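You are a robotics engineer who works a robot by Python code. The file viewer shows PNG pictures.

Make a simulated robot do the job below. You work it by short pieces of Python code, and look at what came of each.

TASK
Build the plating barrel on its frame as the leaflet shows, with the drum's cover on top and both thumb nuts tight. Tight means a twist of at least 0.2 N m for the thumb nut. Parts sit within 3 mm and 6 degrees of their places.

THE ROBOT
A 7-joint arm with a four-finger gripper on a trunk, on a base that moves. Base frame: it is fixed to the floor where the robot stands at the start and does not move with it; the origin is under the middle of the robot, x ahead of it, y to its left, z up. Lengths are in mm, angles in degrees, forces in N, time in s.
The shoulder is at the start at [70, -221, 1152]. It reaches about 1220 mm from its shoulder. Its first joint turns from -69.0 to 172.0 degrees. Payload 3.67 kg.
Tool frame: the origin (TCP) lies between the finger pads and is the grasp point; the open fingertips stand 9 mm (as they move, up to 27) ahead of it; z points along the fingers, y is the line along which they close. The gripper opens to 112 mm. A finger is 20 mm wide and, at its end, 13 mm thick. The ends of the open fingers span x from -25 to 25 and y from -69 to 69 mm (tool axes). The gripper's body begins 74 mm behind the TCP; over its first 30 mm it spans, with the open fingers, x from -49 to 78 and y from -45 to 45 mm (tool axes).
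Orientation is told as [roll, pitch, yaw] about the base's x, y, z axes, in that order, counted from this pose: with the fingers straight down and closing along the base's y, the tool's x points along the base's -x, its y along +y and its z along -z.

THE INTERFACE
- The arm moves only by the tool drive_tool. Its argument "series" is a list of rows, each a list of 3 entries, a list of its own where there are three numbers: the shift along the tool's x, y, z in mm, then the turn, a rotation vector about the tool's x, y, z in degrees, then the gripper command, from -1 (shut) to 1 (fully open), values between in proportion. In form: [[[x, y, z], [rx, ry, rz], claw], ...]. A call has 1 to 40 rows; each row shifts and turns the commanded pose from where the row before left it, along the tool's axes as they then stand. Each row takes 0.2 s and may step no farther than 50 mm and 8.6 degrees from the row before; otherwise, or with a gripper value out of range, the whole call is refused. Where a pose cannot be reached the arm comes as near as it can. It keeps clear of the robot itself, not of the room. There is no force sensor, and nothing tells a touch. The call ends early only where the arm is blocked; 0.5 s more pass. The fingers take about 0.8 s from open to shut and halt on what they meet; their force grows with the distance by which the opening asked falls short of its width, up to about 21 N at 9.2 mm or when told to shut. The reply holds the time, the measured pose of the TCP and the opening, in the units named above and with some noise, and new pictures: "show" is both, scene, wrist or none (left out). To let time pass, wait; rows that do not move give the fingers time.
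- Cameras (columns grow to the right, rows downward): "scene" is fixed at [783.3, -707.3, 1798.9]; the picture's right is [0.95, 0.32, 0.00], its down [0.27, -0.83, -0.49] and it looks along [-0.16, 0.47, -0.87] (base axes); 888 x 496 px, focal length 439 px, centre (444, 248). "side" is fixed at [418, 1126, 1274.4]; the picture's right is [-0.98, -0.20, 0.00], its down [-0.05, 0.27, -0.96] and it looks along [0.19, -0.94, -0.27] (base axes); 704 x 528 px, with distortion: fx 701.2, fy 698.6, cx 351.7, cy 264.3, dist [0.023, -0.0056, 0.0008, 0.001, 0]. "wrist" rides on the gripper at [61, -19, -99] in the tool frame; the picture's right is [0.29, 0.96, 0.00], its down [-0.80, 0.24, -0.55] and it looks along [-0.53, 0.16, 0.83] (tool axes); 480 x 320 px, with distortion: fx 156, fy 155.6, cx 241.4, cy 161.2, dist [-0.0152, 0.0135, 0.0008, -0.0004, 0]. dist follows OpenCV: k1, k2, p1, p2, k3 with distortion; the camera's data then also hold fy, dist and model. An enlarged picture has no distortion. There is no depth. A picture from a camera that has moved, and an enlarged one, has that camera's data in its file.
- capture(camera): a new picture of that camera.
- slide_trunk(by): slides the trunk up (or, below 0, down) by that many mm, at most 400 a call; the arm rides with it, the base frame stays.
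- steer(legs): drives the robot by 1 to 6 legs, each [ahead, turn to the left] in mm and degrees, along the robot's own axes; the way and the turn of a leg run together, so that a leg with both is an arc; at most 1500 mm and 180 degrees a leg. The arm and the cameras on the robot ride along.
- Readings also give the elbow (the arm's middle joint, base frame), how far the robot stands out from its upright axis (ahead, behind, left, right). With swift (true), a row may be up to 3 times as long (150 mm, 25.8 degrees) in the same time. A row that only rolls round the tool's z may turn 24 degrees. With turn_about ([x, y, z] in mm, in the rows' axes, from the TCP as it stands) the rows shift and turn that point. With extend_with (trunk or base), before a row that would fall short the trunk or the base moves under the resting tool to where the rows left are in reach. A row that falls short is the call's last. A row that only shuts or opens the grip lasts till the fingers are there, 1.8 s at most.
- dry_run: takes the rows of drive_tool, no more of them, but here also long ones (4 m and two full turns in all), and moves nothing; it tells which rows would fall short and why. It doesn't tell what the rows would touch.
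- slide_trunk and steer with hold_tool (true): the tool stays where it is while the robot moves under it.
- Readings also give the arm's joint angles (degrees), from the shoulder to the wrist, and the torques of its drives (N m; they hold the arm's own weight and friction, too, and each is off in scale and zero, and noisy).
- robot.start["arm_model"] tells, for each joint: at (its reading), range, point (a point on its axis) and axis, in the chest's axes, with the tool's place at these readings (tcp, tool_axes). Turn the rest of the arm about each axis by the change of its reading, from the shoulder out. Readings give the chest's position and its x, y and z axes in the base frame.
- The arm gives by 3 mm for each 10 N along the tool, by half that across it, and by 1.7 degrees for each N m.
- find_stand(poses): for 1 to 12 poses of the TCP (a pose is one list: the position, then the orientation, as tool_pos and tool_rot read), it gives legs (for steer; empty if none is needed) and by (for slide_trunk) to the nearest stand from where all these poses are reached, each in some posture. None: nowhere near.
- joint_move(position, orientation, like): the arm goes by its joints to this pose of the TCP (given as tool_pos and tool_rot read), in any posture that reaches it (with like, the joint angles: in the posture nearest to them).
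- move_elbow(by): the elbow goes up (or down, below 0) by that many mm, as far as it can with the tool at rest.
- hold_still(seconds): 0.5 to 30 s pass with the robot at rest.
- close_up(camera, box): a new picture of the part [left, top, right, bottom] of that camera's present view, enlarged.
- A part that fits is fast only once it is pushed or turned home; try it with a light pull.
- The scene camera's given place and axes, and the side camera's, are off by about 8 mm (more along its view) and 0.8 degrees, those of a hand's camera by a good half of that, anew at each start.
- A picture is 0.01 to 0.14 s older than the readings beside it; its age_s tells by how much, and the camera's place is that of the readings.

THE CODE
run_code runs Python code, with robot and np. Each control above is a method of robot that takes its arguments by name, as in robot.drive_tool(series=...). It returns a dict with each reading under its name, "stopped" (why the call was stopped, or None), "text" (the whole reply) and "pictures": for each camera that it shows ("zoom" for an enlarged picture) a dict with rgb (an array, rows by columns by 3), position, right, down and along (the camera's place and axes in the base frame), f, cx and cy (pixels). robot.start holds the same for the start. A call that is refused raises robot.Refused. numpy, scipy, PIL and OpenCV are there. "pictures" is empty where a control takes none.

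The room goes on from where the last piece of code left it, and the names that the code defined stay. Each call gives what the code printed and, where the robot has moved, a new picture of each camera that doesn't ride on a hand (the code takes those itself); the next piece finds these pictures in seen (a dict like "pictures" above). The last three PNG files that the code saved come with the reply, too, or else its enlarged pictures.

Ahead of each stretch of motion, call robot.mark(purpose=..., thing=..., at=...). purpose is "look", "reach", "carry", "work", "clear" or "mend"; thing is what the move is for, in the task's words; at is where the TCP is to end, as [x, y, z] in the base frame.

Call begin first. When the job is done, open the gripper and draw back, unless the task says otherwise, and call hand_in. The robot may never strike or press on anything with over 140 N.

Request:
begin()

```text
The code runs in /workdir/runs/start0.
time: 0.0
tool_pos: [514.8, 280.2, 1179.3]
tool_rot: [0.1, 0.0, -0.1]
opening: 112.0
joint angles: [121.7, 1.7, 87.6, 97.6, 121.3, 84.9, -86.2]
joint torques: [39.76, 11.41, 18.33, -8.62, 0.38, 0.22, 0.06]
elbow: [512.8, -200.3, 1424.6]
trunk travel left (down, up): [-600.0, 240.0]
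robot x, y, heading: [4.3, -2.1, 0.2]
stands out: [609.0, 280.0, 358.0, 300.0]
chest position: [-0.5, 0.5, 1152.7]
chest axes: [[1.0, 0.0, -0.0002], [0.0, 1.0, 0.0001], [0.0002, -0.0001, 1.0]]
at 0 s; pictures: scene, side
```

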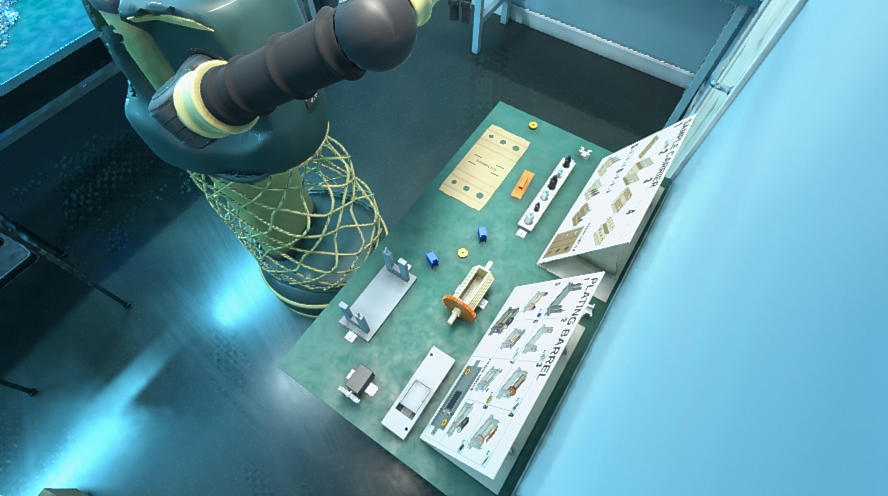

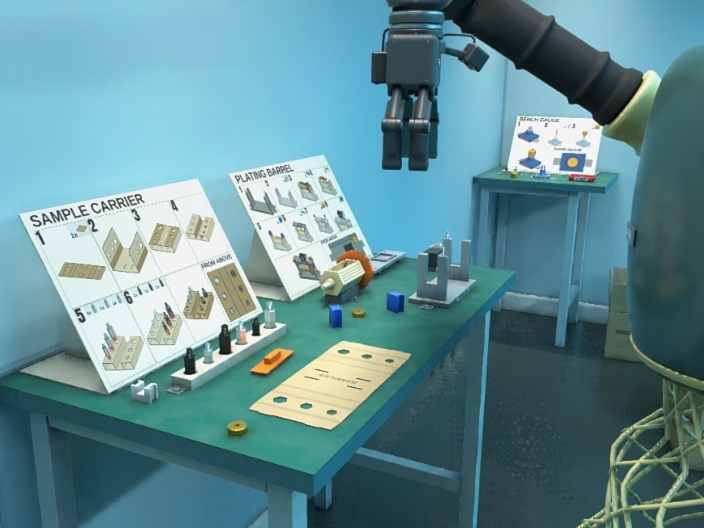

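```python
print(robot.start.keys())
print(robot.start['arm_model'])
from PIL import Image
import cv2
def save(p,name):
    Image.fromarray(np.asarray(p['rgb']).astype(np.uint8)).save(name)
r=robot.close_up(camera='scene',box=[410,260,620,496])
z=r['pictures']['zoom'];print({k:v for k,v in z.items() if k!='rgb'},z['rgb'].shape)
save(z,'a.png')
r=robot.close_up(camera='side',box=[225,145,385,305])
z=r['pictures']['zoom'];print({k:v for k,v in z.items() if k!='rgb'},z['rgb'].shape)
save(z,'b.png')
r=robot.close_up(camera='scene',box=[320,220,520,450])
z=r['pictures']['zoom'];print({k:v for k,v in z.items() if k!='rgb'},z['rgb'].shape)
save(z,'c.png')
```

```text
dict_keys(['stopped', 'text', 'time', 'tool_pos', 'tool_rot', 'opening', 'joint angles', 'joint torques', 'elbow', 'trunk travel left (down, up)', 'robot x, y, heading', 'stands out', 'chest position', 'chest axes', 'pictures', 'arm_model'])
{'at': [121.67, 1.73, 87.57, 97.56, 121.26, 84.87, -86.24], 'range': [[-66.0, 170.0], [-23.0, 147.0], [-147.0, 147.0], [2.0, 144.0], [-164.0, 164.0], [-115.0, 115.0], [-172.0, 172.0]], 'point': [[69.8, -136.1, 0.1], [69.8, -221.4, 0.1], [202.5, -226.1, 82.0], [513.8, -200.6, 272.4], [535.0, -44.2, 277.6], [514.1, 280.2, 248.5], [514.1, 280.2, 193.5]], 'axis': [[0.0, -1.0, 0.0001], [0.5252, -0.0001, -0.851], [0.8506, -0.0302, 0.525], [-0.5237, 0.0425, 0.8509], [-0.0642, 0.9939, -0.0892], [-0.9979, -0.0646, -0.001], [0.001, 0.0003, -1.0]], 'slides': [False, False, False, False, False, False, False], 'tcp': [514.3, 280.3, 27.0], 'tool_axes': [[-1.0, 0.001, -0.001], [0.001, 1.0, 0.0003], [0.001, 0.0003, -1.0]]}
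{'position': array([ 783.3, -707.3, 1798.9]), 'right': array([0.9489, 0.3157, 0.    ]), 'down': array([ 0.2747, -0.8256, -0.4929]), 'along': array([-0.1556,  0.4677, -0.8701]), 'f': 922.2, 'cx': 294.8, 'cy': -25.2, 'age_s': 0.015} (496, 888, 3)
{'position': array([ 418. , 1126. , 1274.4]), 'right': array([-0.9807, -0.1957,  0.    ]), 'down': array([-0.0531,  0.2659, -0.9625]), 'along': array([ 0.1884, -0.9439, -0.2712]), 'f': 2292.1, 'cx': 504.5, 'cy': 391.1, 'age_s': 0.02} (525, 704, 3)
{'position': array([ 783.3, -707.3, 1798.9]), 'right': array([0.9489, 0.3157, 0.    ]), 'down': array([ 0.2747, -0.8256, -0.4929]), 'along': array([-0.1556,  0.4677, -0.8701]), 'f': 946.2, 'cx': 495.8, 'cy': 60.4, 'age_s': 0.015} (496, 888, 3)
at 0 s; pictures: a.png, b.png, c.png
```

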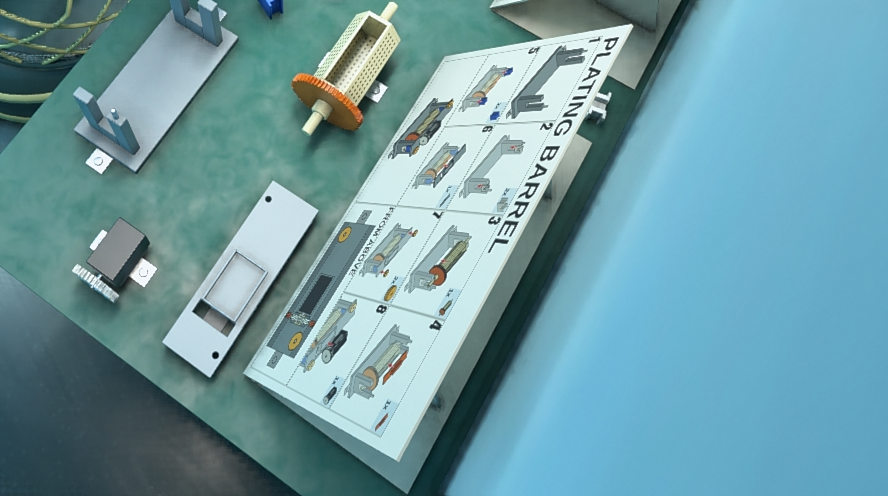

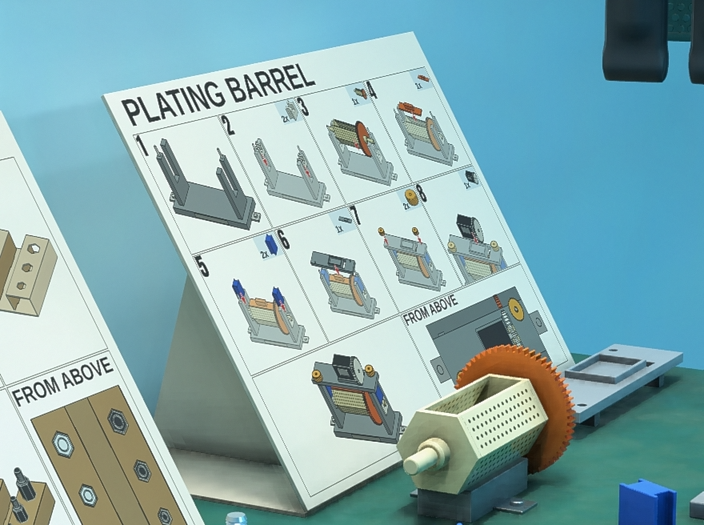

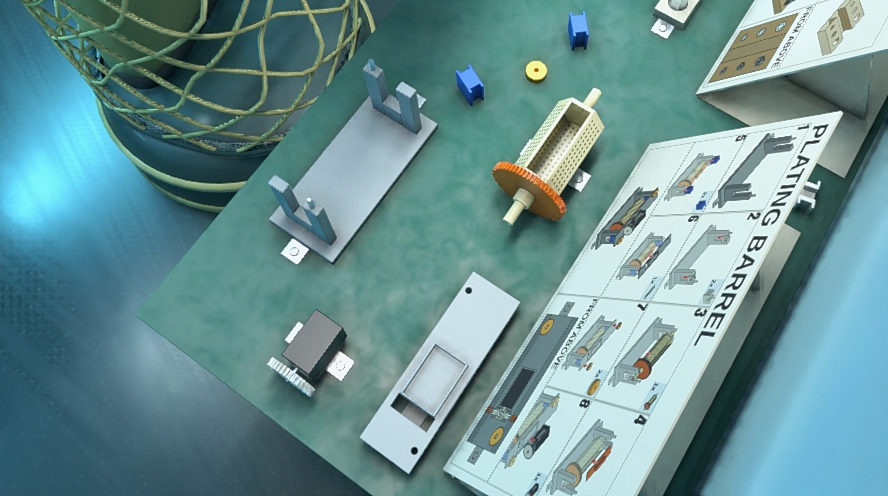

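```python
def zoom(cam,box):
    r=robot.close_up(camera=cam,box=[int(b) for b in box]); return r['pictures']['zoom']
def ray(p,u,v):
    d=np.array(p['along'])+np.array(p['right'])*(u-p['cx'])/p['f']+np.array(p['down'])*(v-p['cy'])/p.get('fy',p['f'])
    return np.array(p['position'],float),d/np.linalg.norm(d)
def proj(p,X):
    X=np.atleast_2d(np.array(X,float))-np.array(p['position'])
    z=X@np.array(p['along'])
    return np.stack([p['cx']+p['f']*(X@np.array(p['right']))/z,p['cy']+p.get('fy',p['f'])*(X@np.array(p['down']))/z],-1)
def onz(p,u,v,z):
    o,d=ray(p,u,v); return o+d*(z-o[2])/d[2]
def tri(*rs):
    A=np.zeros((3,3));b=np.zeros(3)
    for o,d in rs:
        M=np.eye(3)-np.outer(d,d);A+=M;b+=M@o
    X=np.linalg.solve(A,b)
    return X,[float(np.linalg.norm(np.cross(X-o,d))) for o,d in rs]
z=zoom('side',[245,165,315,235]);Image.fromarray(z['rgb']).resize((1408,1050),Image.LANCZOS).save('a.png');print(z['f'])
z=zoom('side',[290,155,360,225]);Image.fromarray(z['rgb']).resize((1408,1050),Image.LANCZOS).save('b.png')
z=zoom('side',[280,220,380,300]);Image.fromarray(z['rgb']).resize((1408,1050),Image.LANCZOS).save('c.png')
```

```text
5233.0
at 0 s; pictures: a.png, b.png, c.png
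```

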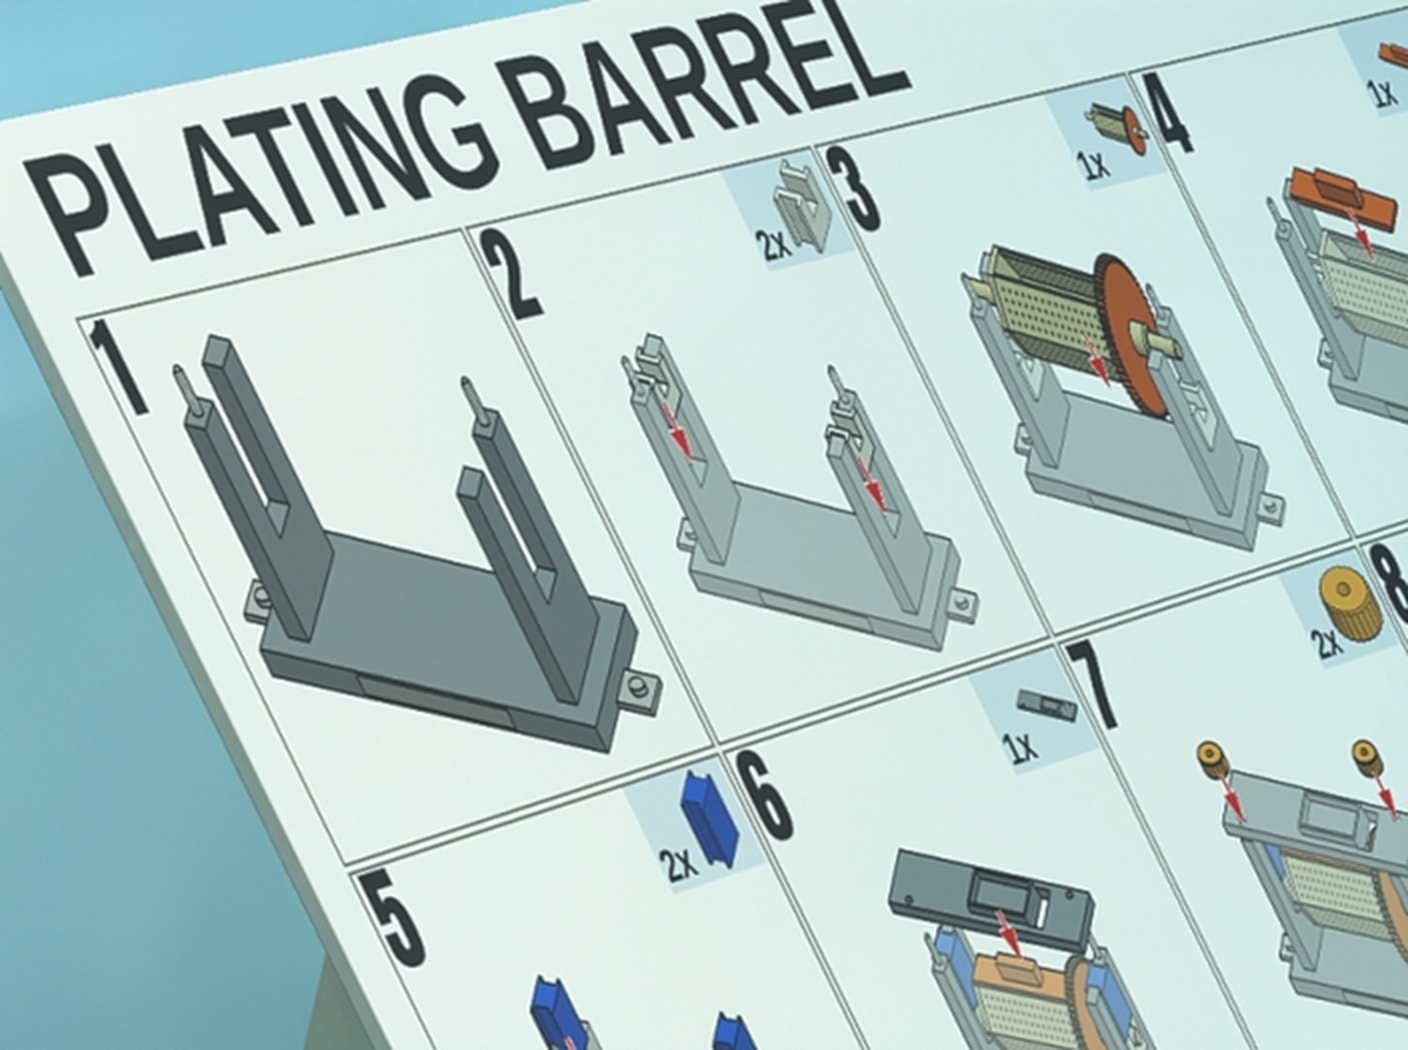

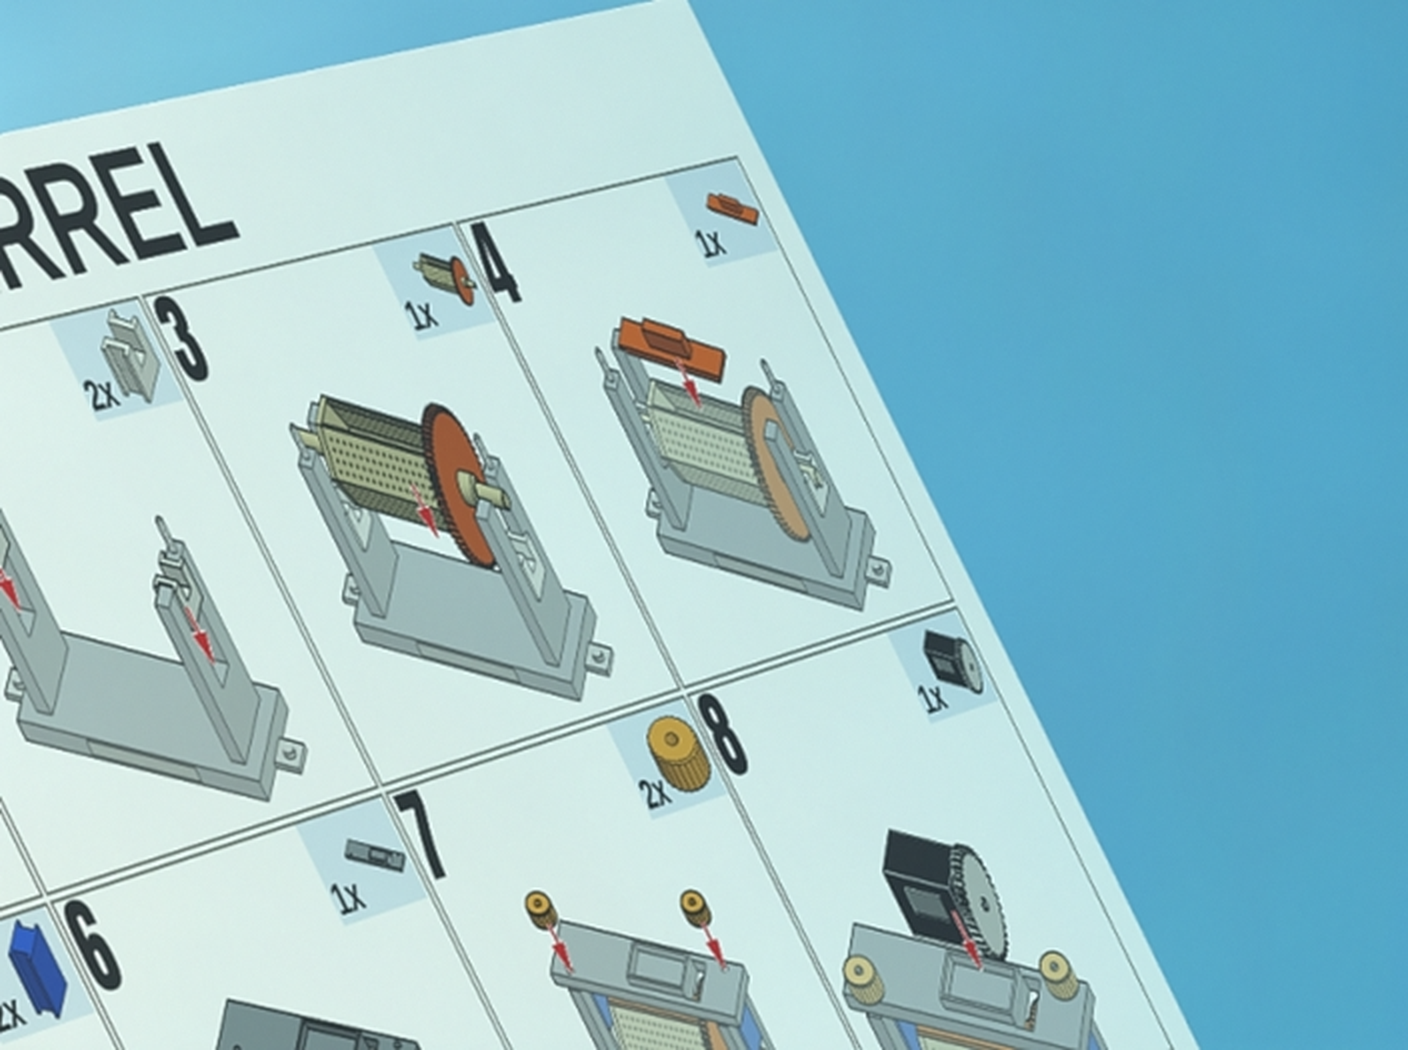

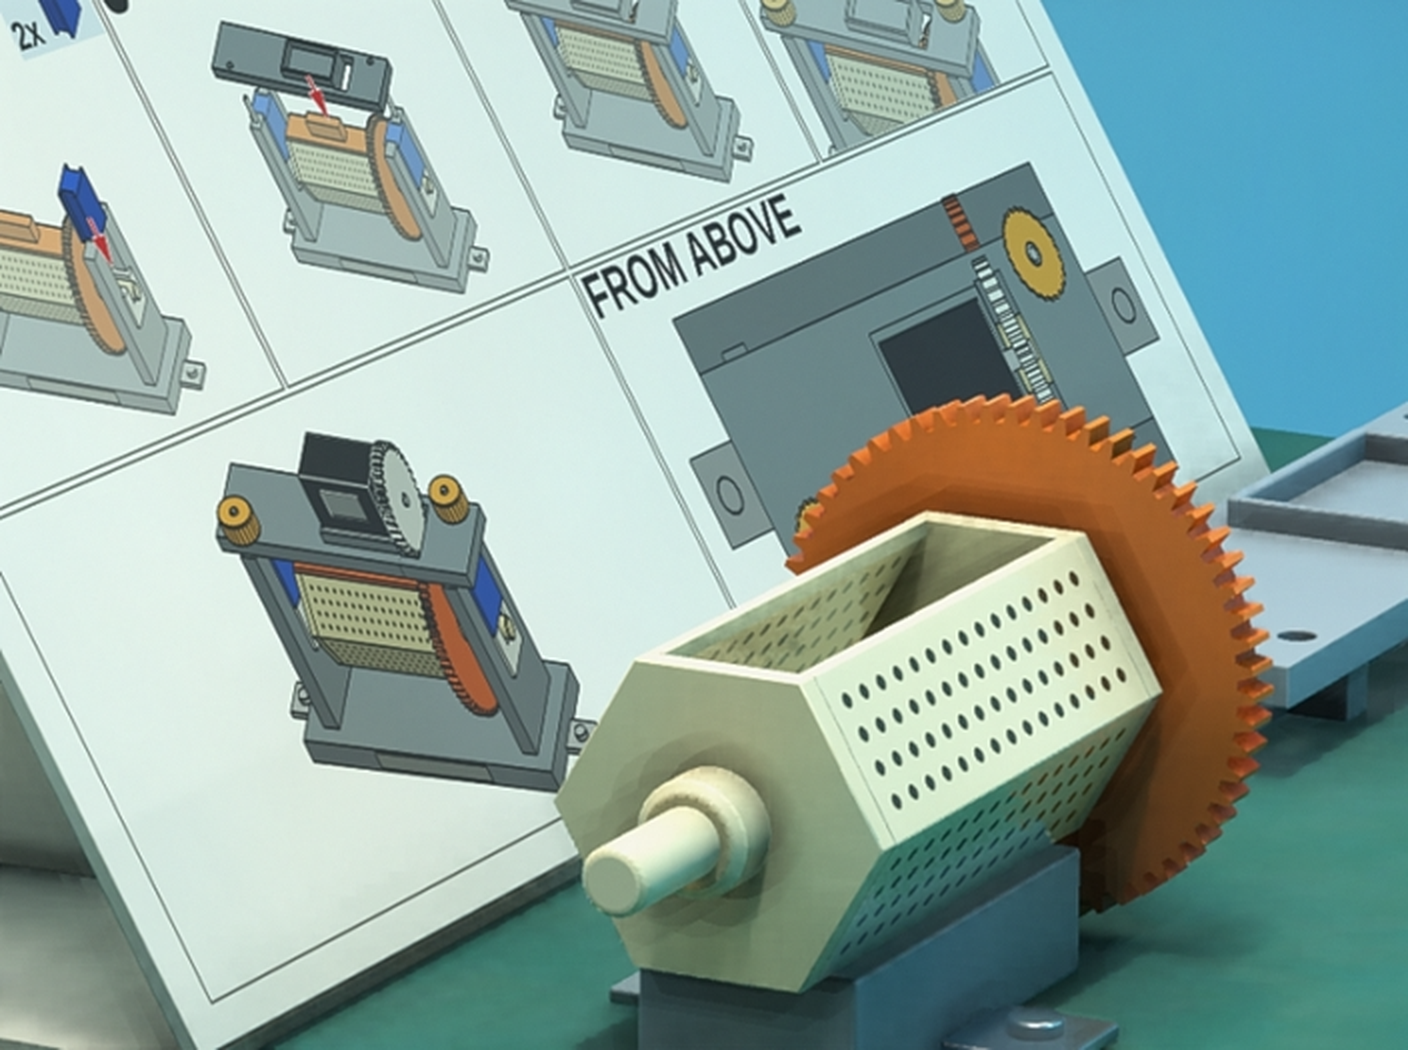

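```python
SC={k:v for k,v in robot.start['pictures']['scene'].items()}
SD={k:v for k,v in robot.start['pictures']['side'].items()}
print({k:v for k,v in SC.items() if k!='rgb'});print({k:v for k,v in SD.items() if k!='rgb'})
# leaflet corners in scene px (from first zoom: f 922.2,cx 294.8,cy -25.2)
def z2s(u,v,f,cx,cy): return (444+(u-cx)*439/f,248+(v-cy)*439/f)
C=np.float32([z2s(*c,922.2,294.8,-25.2) for c in [(633,25),(400,460),(244,375),(444,57)]])
W,Hh=2000,1600
Hm=cv2.getPerspectiveTransform(np.float32([[0,0],[W,0],[W,Hh],[0,Hh]]),C)
out=np.zeros((Hh,W,3),np.uint8)
gx,gy=np.meshgrid(np.arange(W),np.arange(Hh))
P=cv2.perspectiveTransform(np.stack([gx,gy],-1).astype(np.float32),Hm)
for y0 in range(265,490,70):
  for x0 in (410,510):
    y1=min(y0+80,496)
    z=zoom('scene',[x0,y1-80,x0+140,y1])
    u=(P[...,0]-SC['cx'])*z['f']/SC['f']+z['cx'];v=(P[...,1]-SC['cy'])*z['f']/SC['f']+z['cy']
    m=(u>2)&(u<885)&(v>2)&(v<493)
    im=cv2.remap(z['rgb'],u.astype(np.float32),v.astype(np.float32),cv2.INTER_CUBIC)
    out[m]=im[m]
Image.fromarray(out[150:1150,:1050]).save('a.png');Image.fromarray(out[150:1150,950:]).save('b.png');Image.fromarray(out[1000:]).save('c.png')
```

```text
{'position': array([ 783.3, -707.3, 1798.9]), 'right': array([0.9489, 0.3157, 0.    ]), 'down': array([ 0.2747, -0.8256, -0.4929]), 'along': array([-0.1556,  0.4677, -0.8701]), 'f': 438.8, 'cx': 444.0, 'cy': 248.0, 'age_s': 0.015}
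{'position': array([ 418. , 1126. , 1274.4]), 'right': array([-0.9807, -0.1957,  0.    ]), 'down': array([-0.0531,  0.2659, -0.9625]), 'along': array([ 0.1884, -0.9439, -0.2712]), 'f': 701.2, 'cx': 351.7, 'cy': 264.3, 'fy': 698.6, 'dist': array([ 0.023 , -0.0056,  0.0008,  0.001 ,  0.    ]), 'model': 'radial', 'age_s': 0.02}
at 0 s; pictures: a.png, b.png, c.png
```

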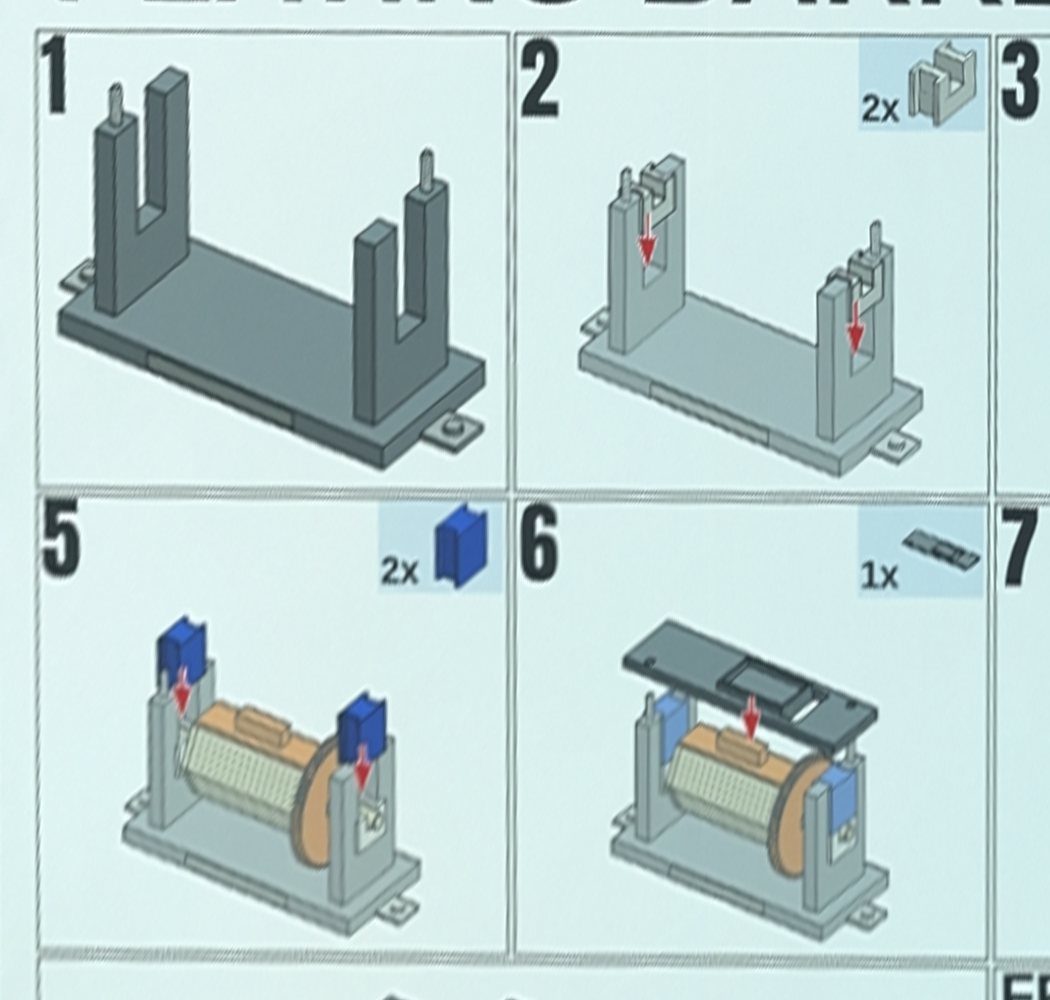

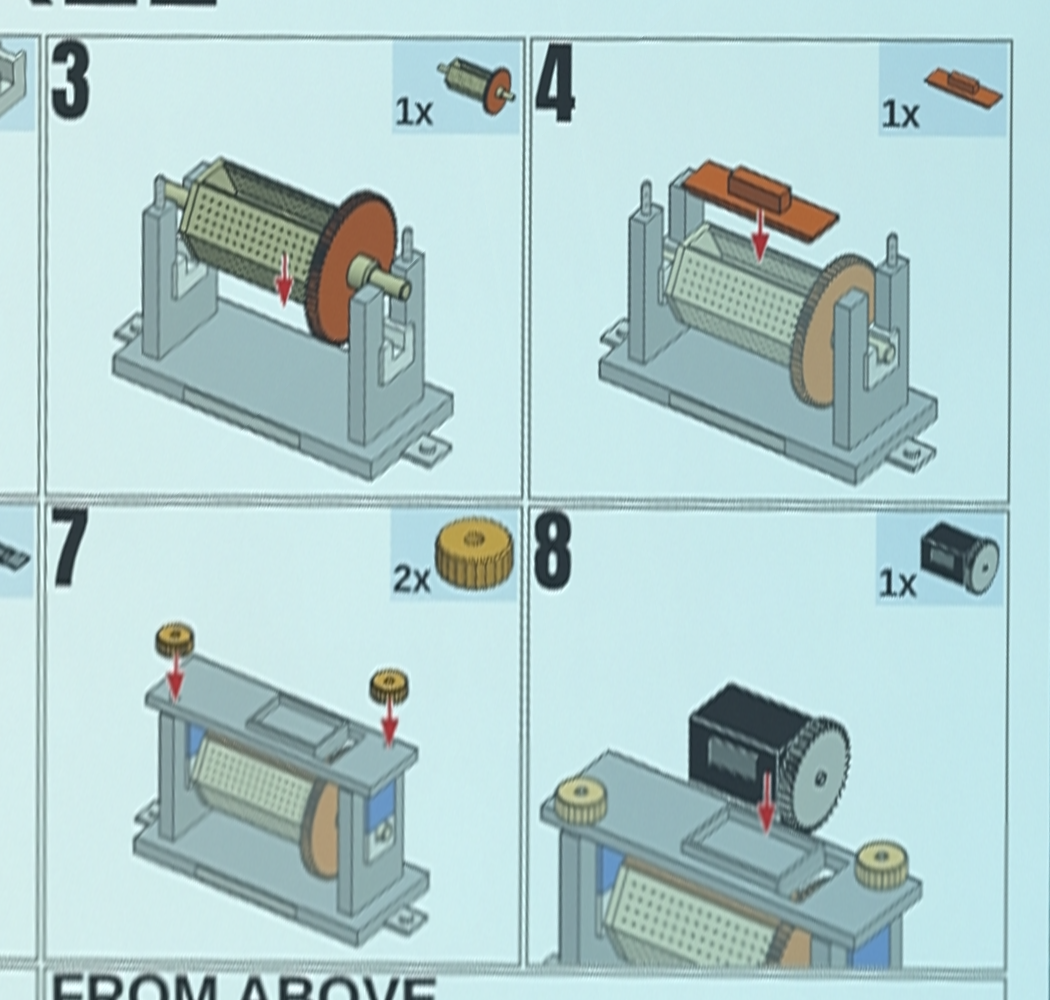

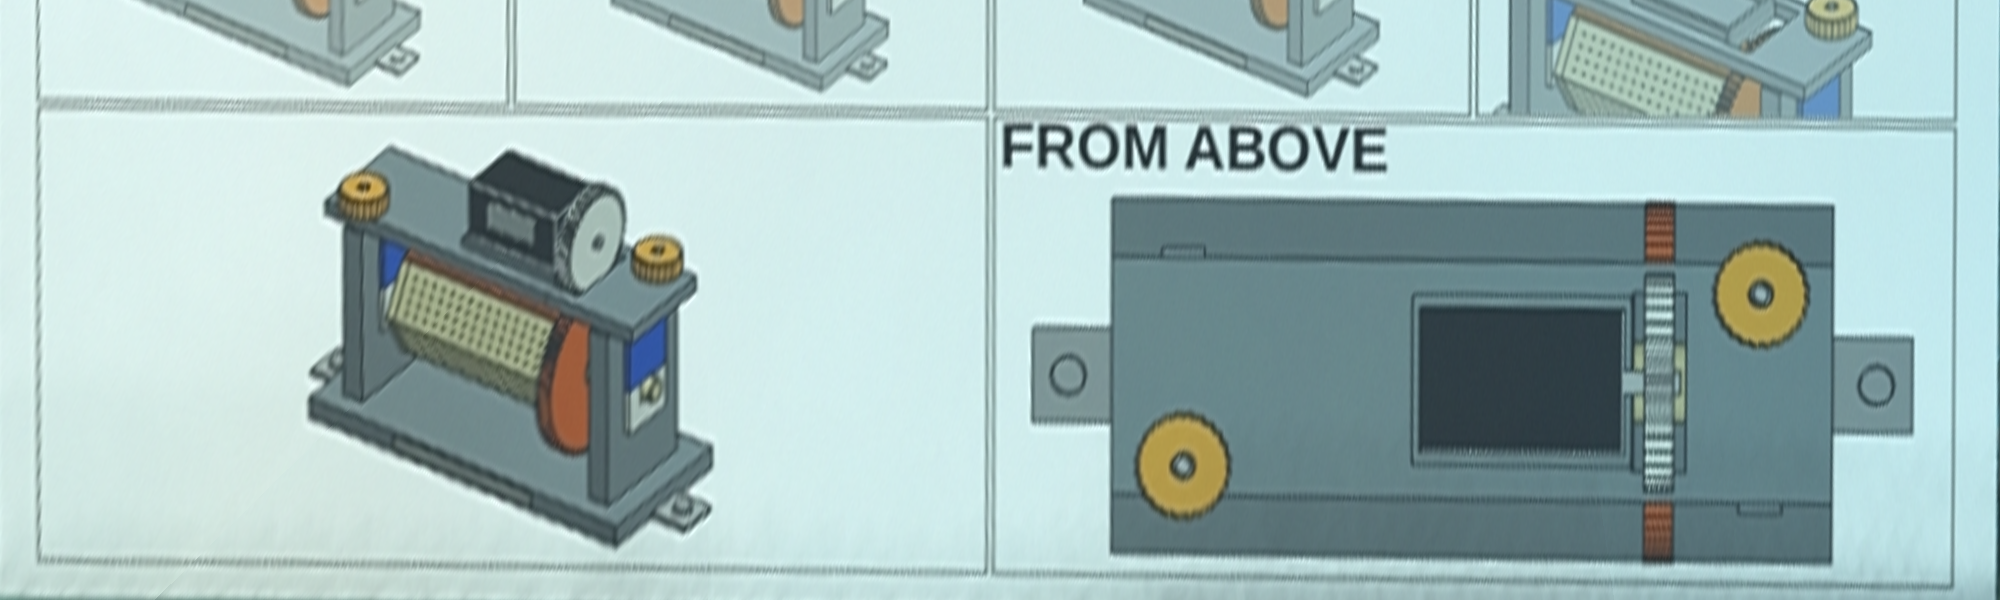

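```python
def zs(cam,box,name=None,scale=1.5):
    z=zoom(cam,box)
    if name:
        im=Image.fromarray(z['rgb']); 
        if scale!=1: im=im.resize((int(im.width*scale),int(im.height*scale)),Image.LANCZOS)
        im.save(name)
    return z
z1=zs('scene',[510,250,658,333],'a.png',1)
z2=zs('scene',[490,110,638,193],'b.png',1)
z3=zs('side',[100,340,300,460],'c.png',1)
for z in (z1,z2,z3): print(z['f'],z['cx'],z['cy'])
```

```text
2622.0 -392.6 -12.0
2622.0 -273.1 824.7
2473.8 886.1 -216.9
at 0 s; pictures: a.png, b.png, c.png
```

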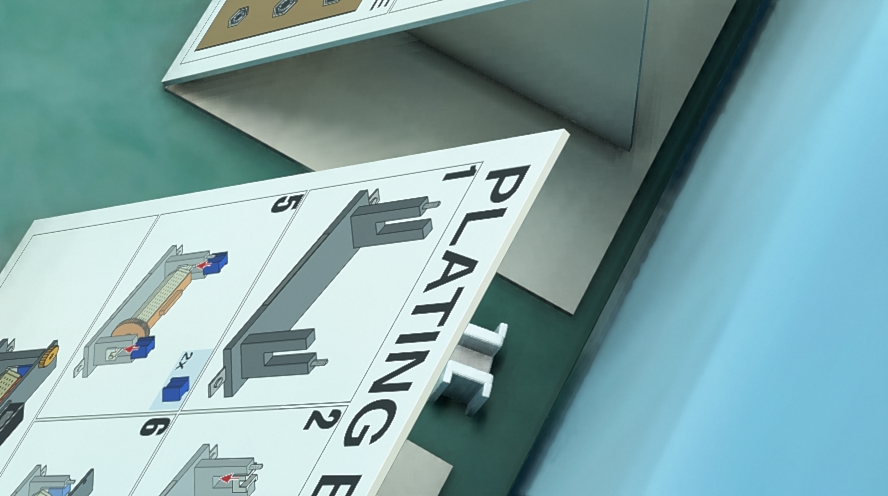

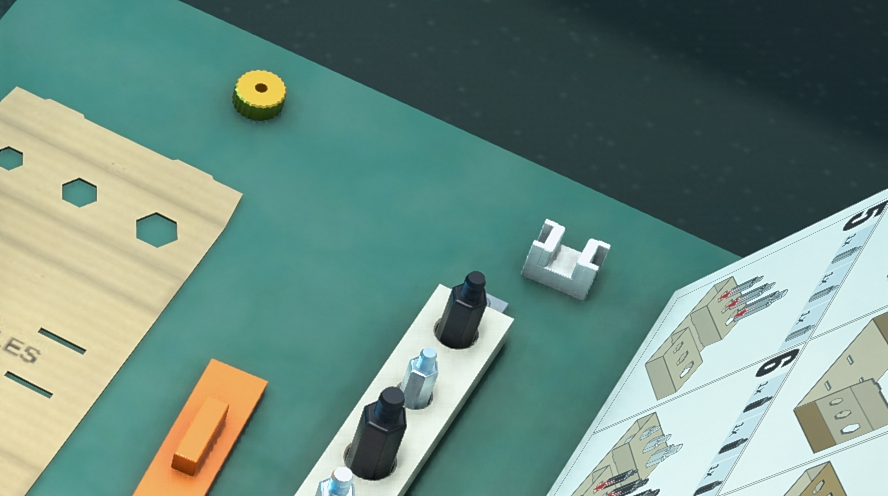

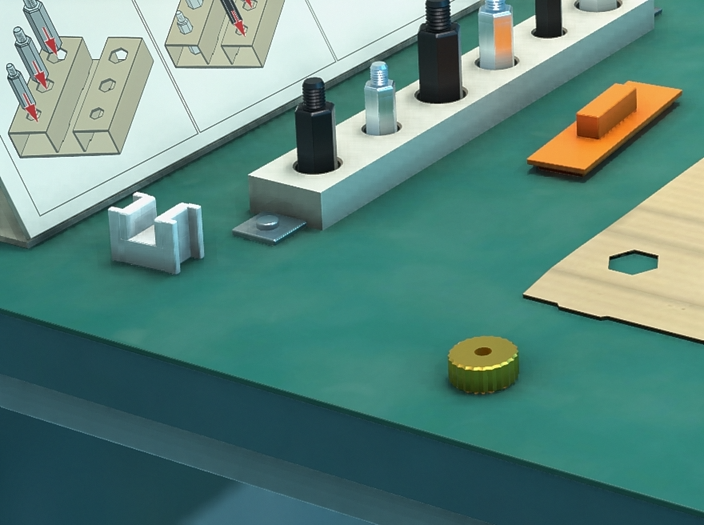

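```python
Z={}
def zk(key,cam,box,name,scale=1.5):
    z=zoom(cam,box)
    im=Image.fromarray(z['rgb'])
    if scale!=1:
        im=im.resize((int(round(im.width*scale)),int(round(im.height*scale))),Image.BICUBIC)
        z=dict(z);z['f']*=scale;z['cx']=(z['cx']+.5)*scale-.5;z['cy']=(z['cy']+.5)*scale-.5;z['rgb']=np.array(im)
    z['cam']=cam
    im.save(name);Z[key]=z;print(key,z['f'],z['cx'],z['cy'],im.size);return z
zk('fr_sc1','scene',[320,235,440,300],'a.png',1.5)
zk('fr_sc2','scene',[310,285,430,350],'b.png',1.5)
zk('fr_sd','side',[385,222,505,312],'c.png',2)
```

```text
fr_sc1 4870.35 1376.65 155.8 (1332, 744)
fr_sc2 4870.35 1487.65 -399.20000000000005 (1332, 744)
fr_sd 8149.6 -378.3 494.1 (1408, 1050)
at 0 s; pictures: a.png, b.png, c.png
```

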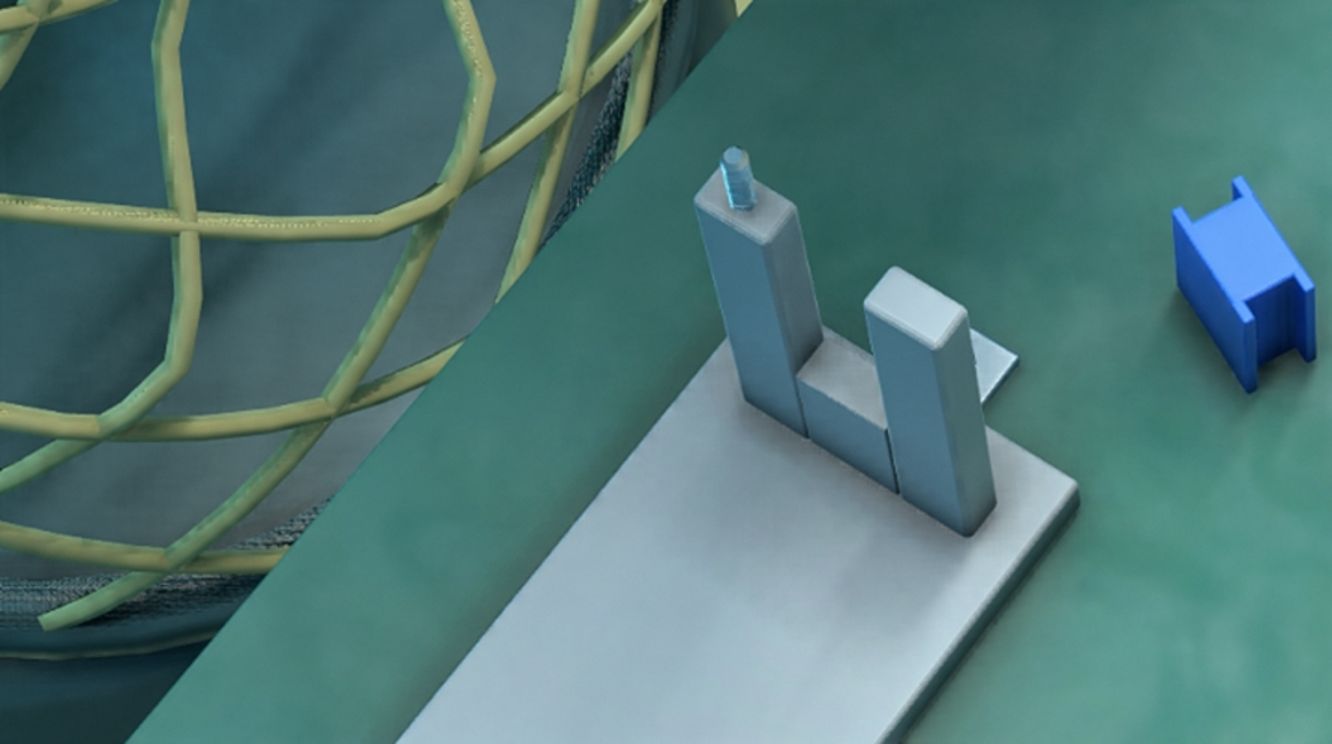

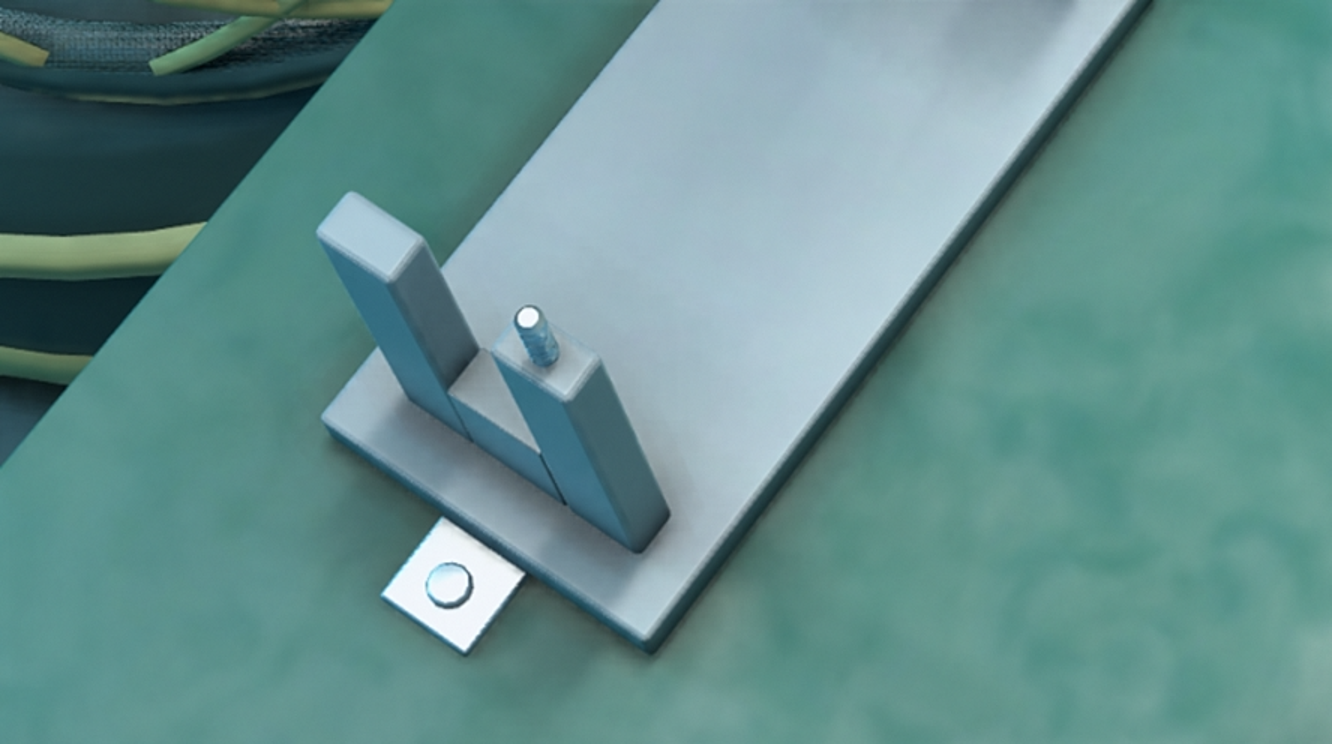

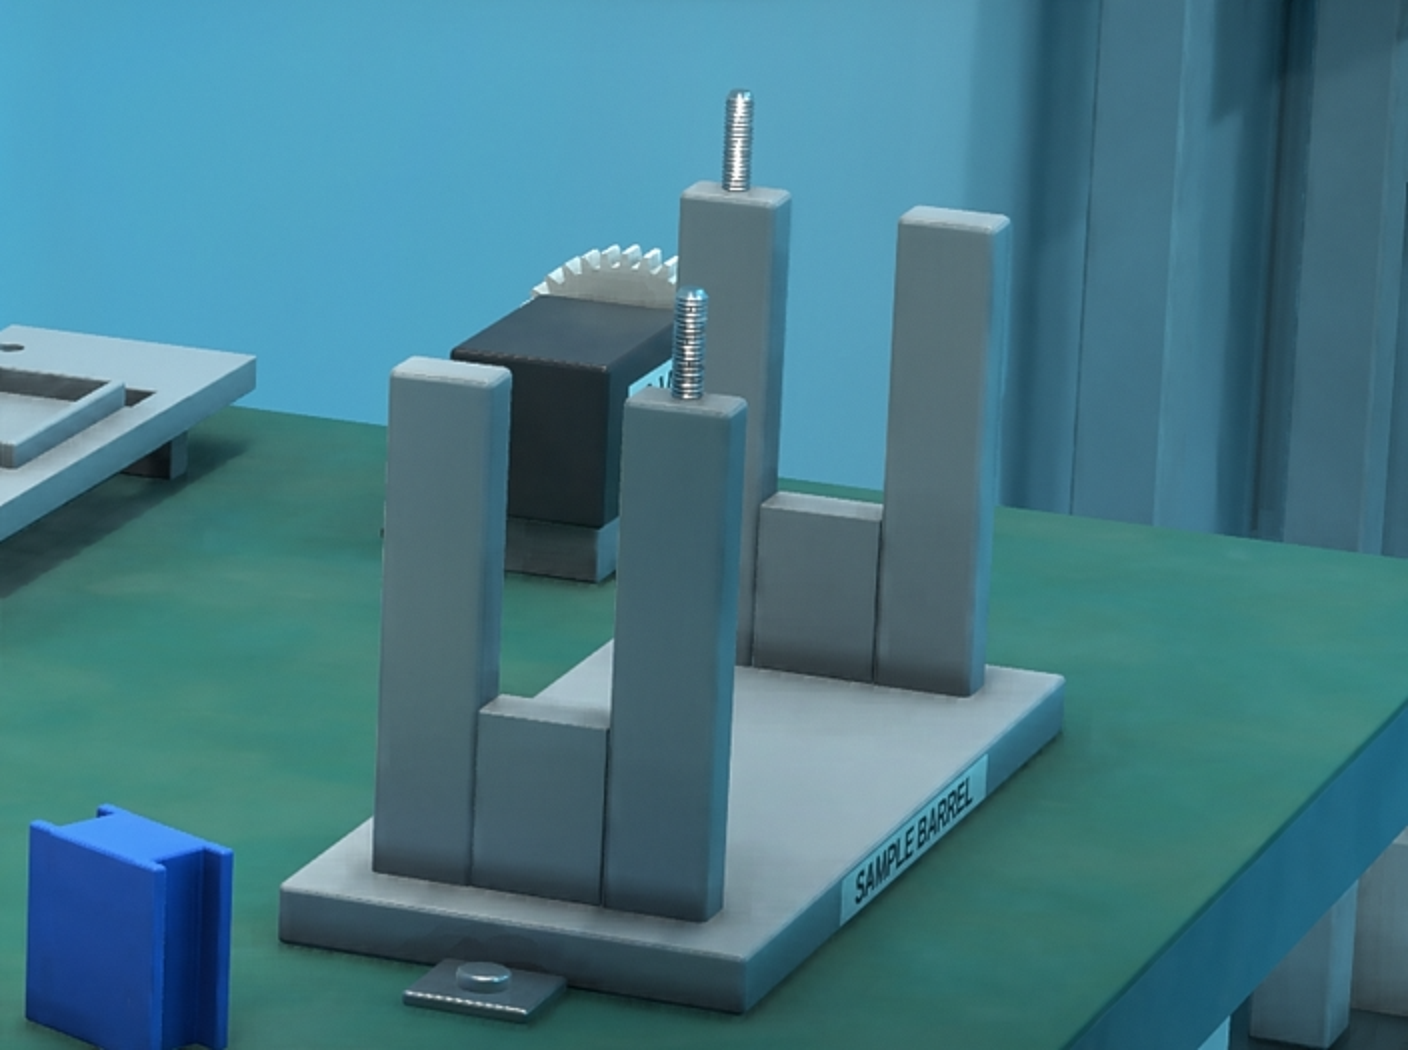

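```python
zk('k_sc','scene',[410,218,510,274],'a.png',1.5)
zk('k_sd','side',[320,275,420,350],'b.png',2)
zk('d_sc','scene',[410,255,540,328],'c.png',1.5)
```

```text
k_sc 5829.299999999999 453.70000000000005 398.79999999999995 (1332, 744)
k_sd 9790.0 448.9 -149.9 (1408, 1050)
d_sc 4471.799999999999 350.35 -71.15 (1332, 744)
at 0 s; pictures: a.png, b.png, c.png
```

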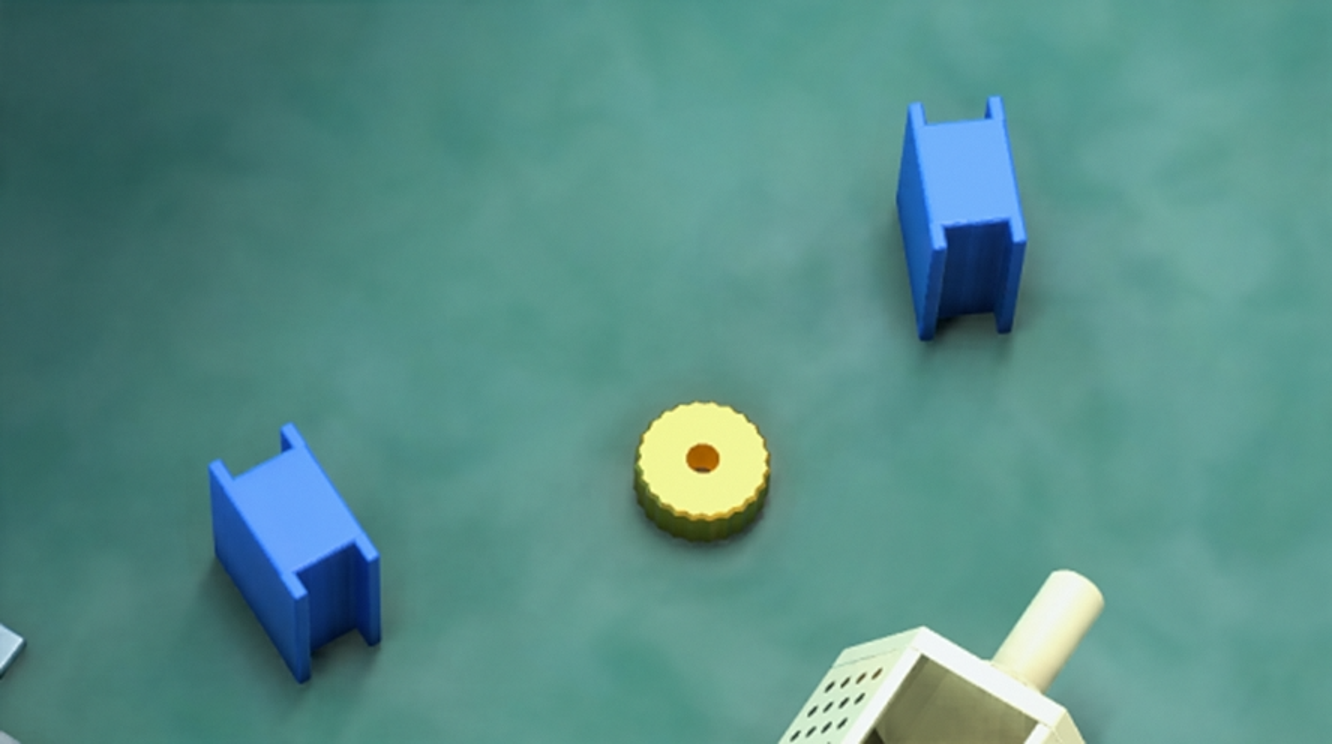

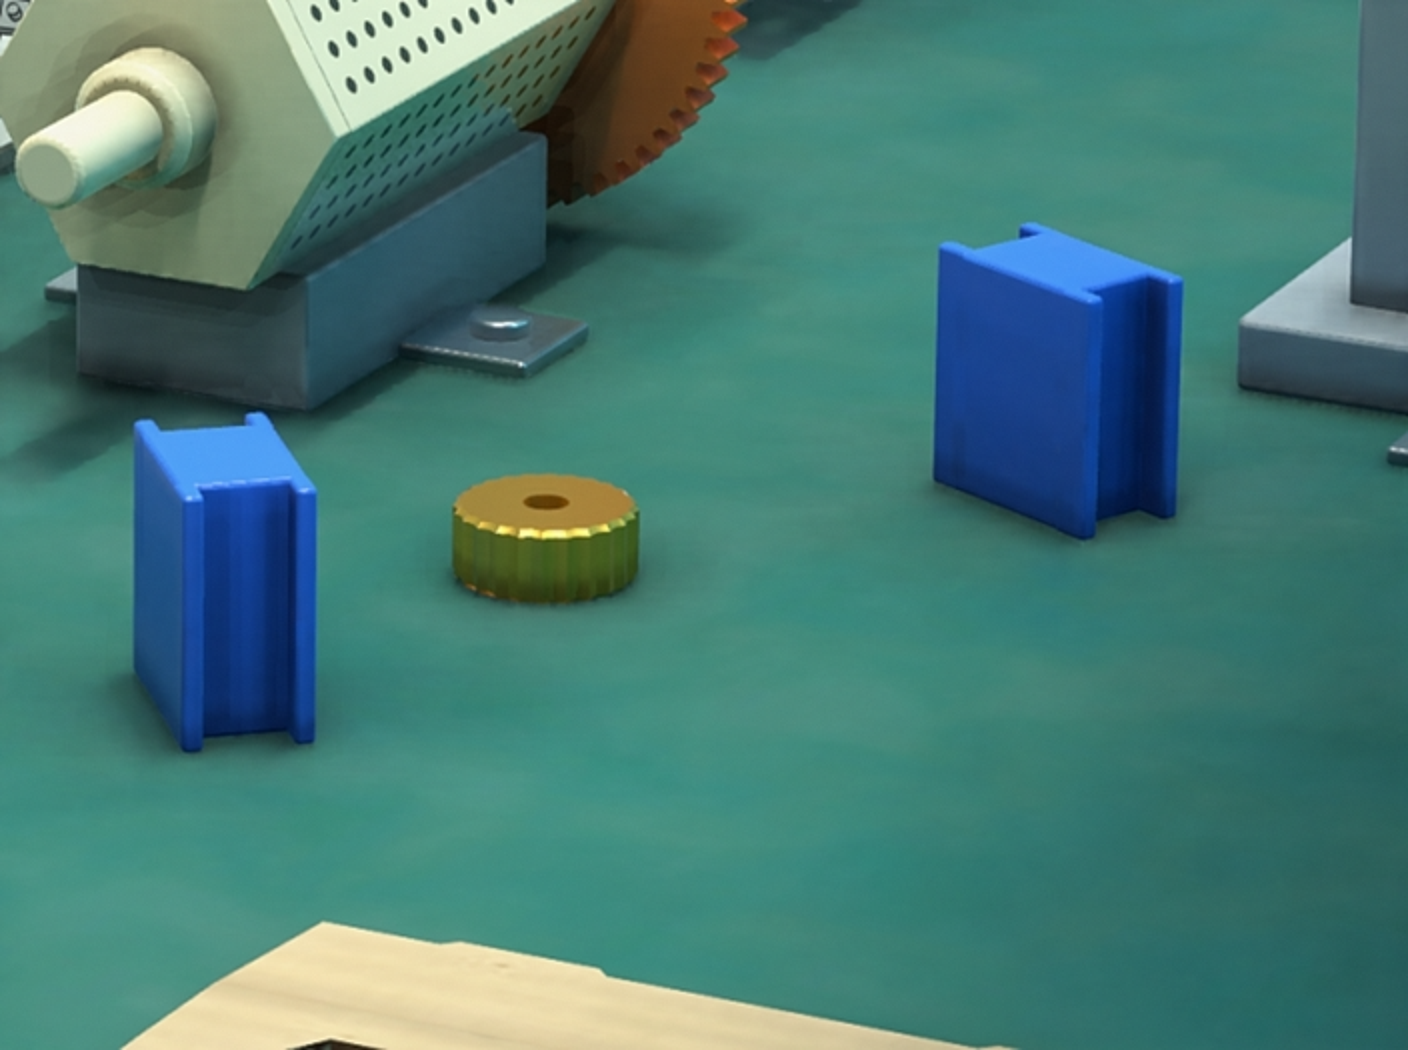

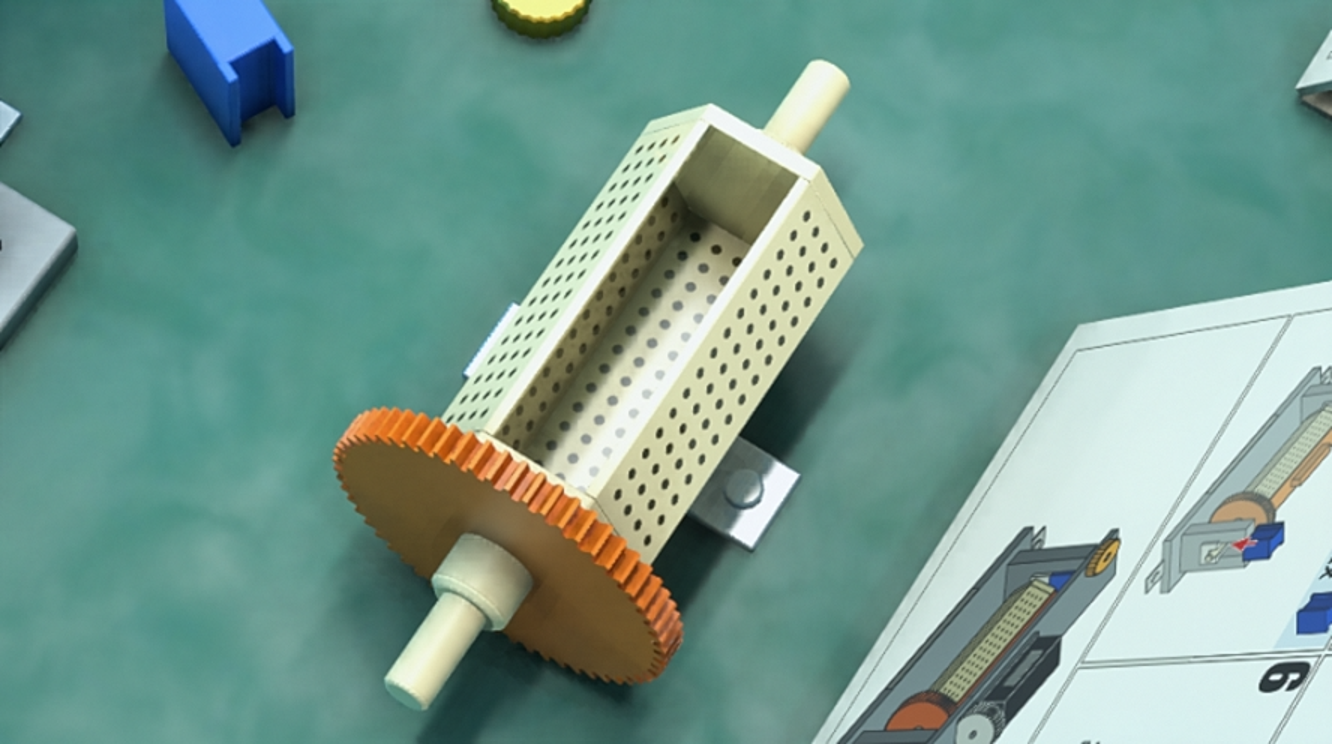

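```python
zk('d_sd','side',[310,235,410,310],'a.png',2)
zk('b_sc','scene',[330,342,510,443],'b.png',1.5)
zk('m_sc','scene',[310,355,410,411],'c.png',1.5)
```

```text
d_sd 9779.6 588.7 410.1 (1408, 1050)
b_sc 3232.0499999999997 843.0999999999999 -692.1500000000001 (1332, 744)
m_sc 5829.299999999999 1782.25 -1421.3000000000002 (1332, 744)
at 0 s; pictures: a.png, b.png, c.png
```

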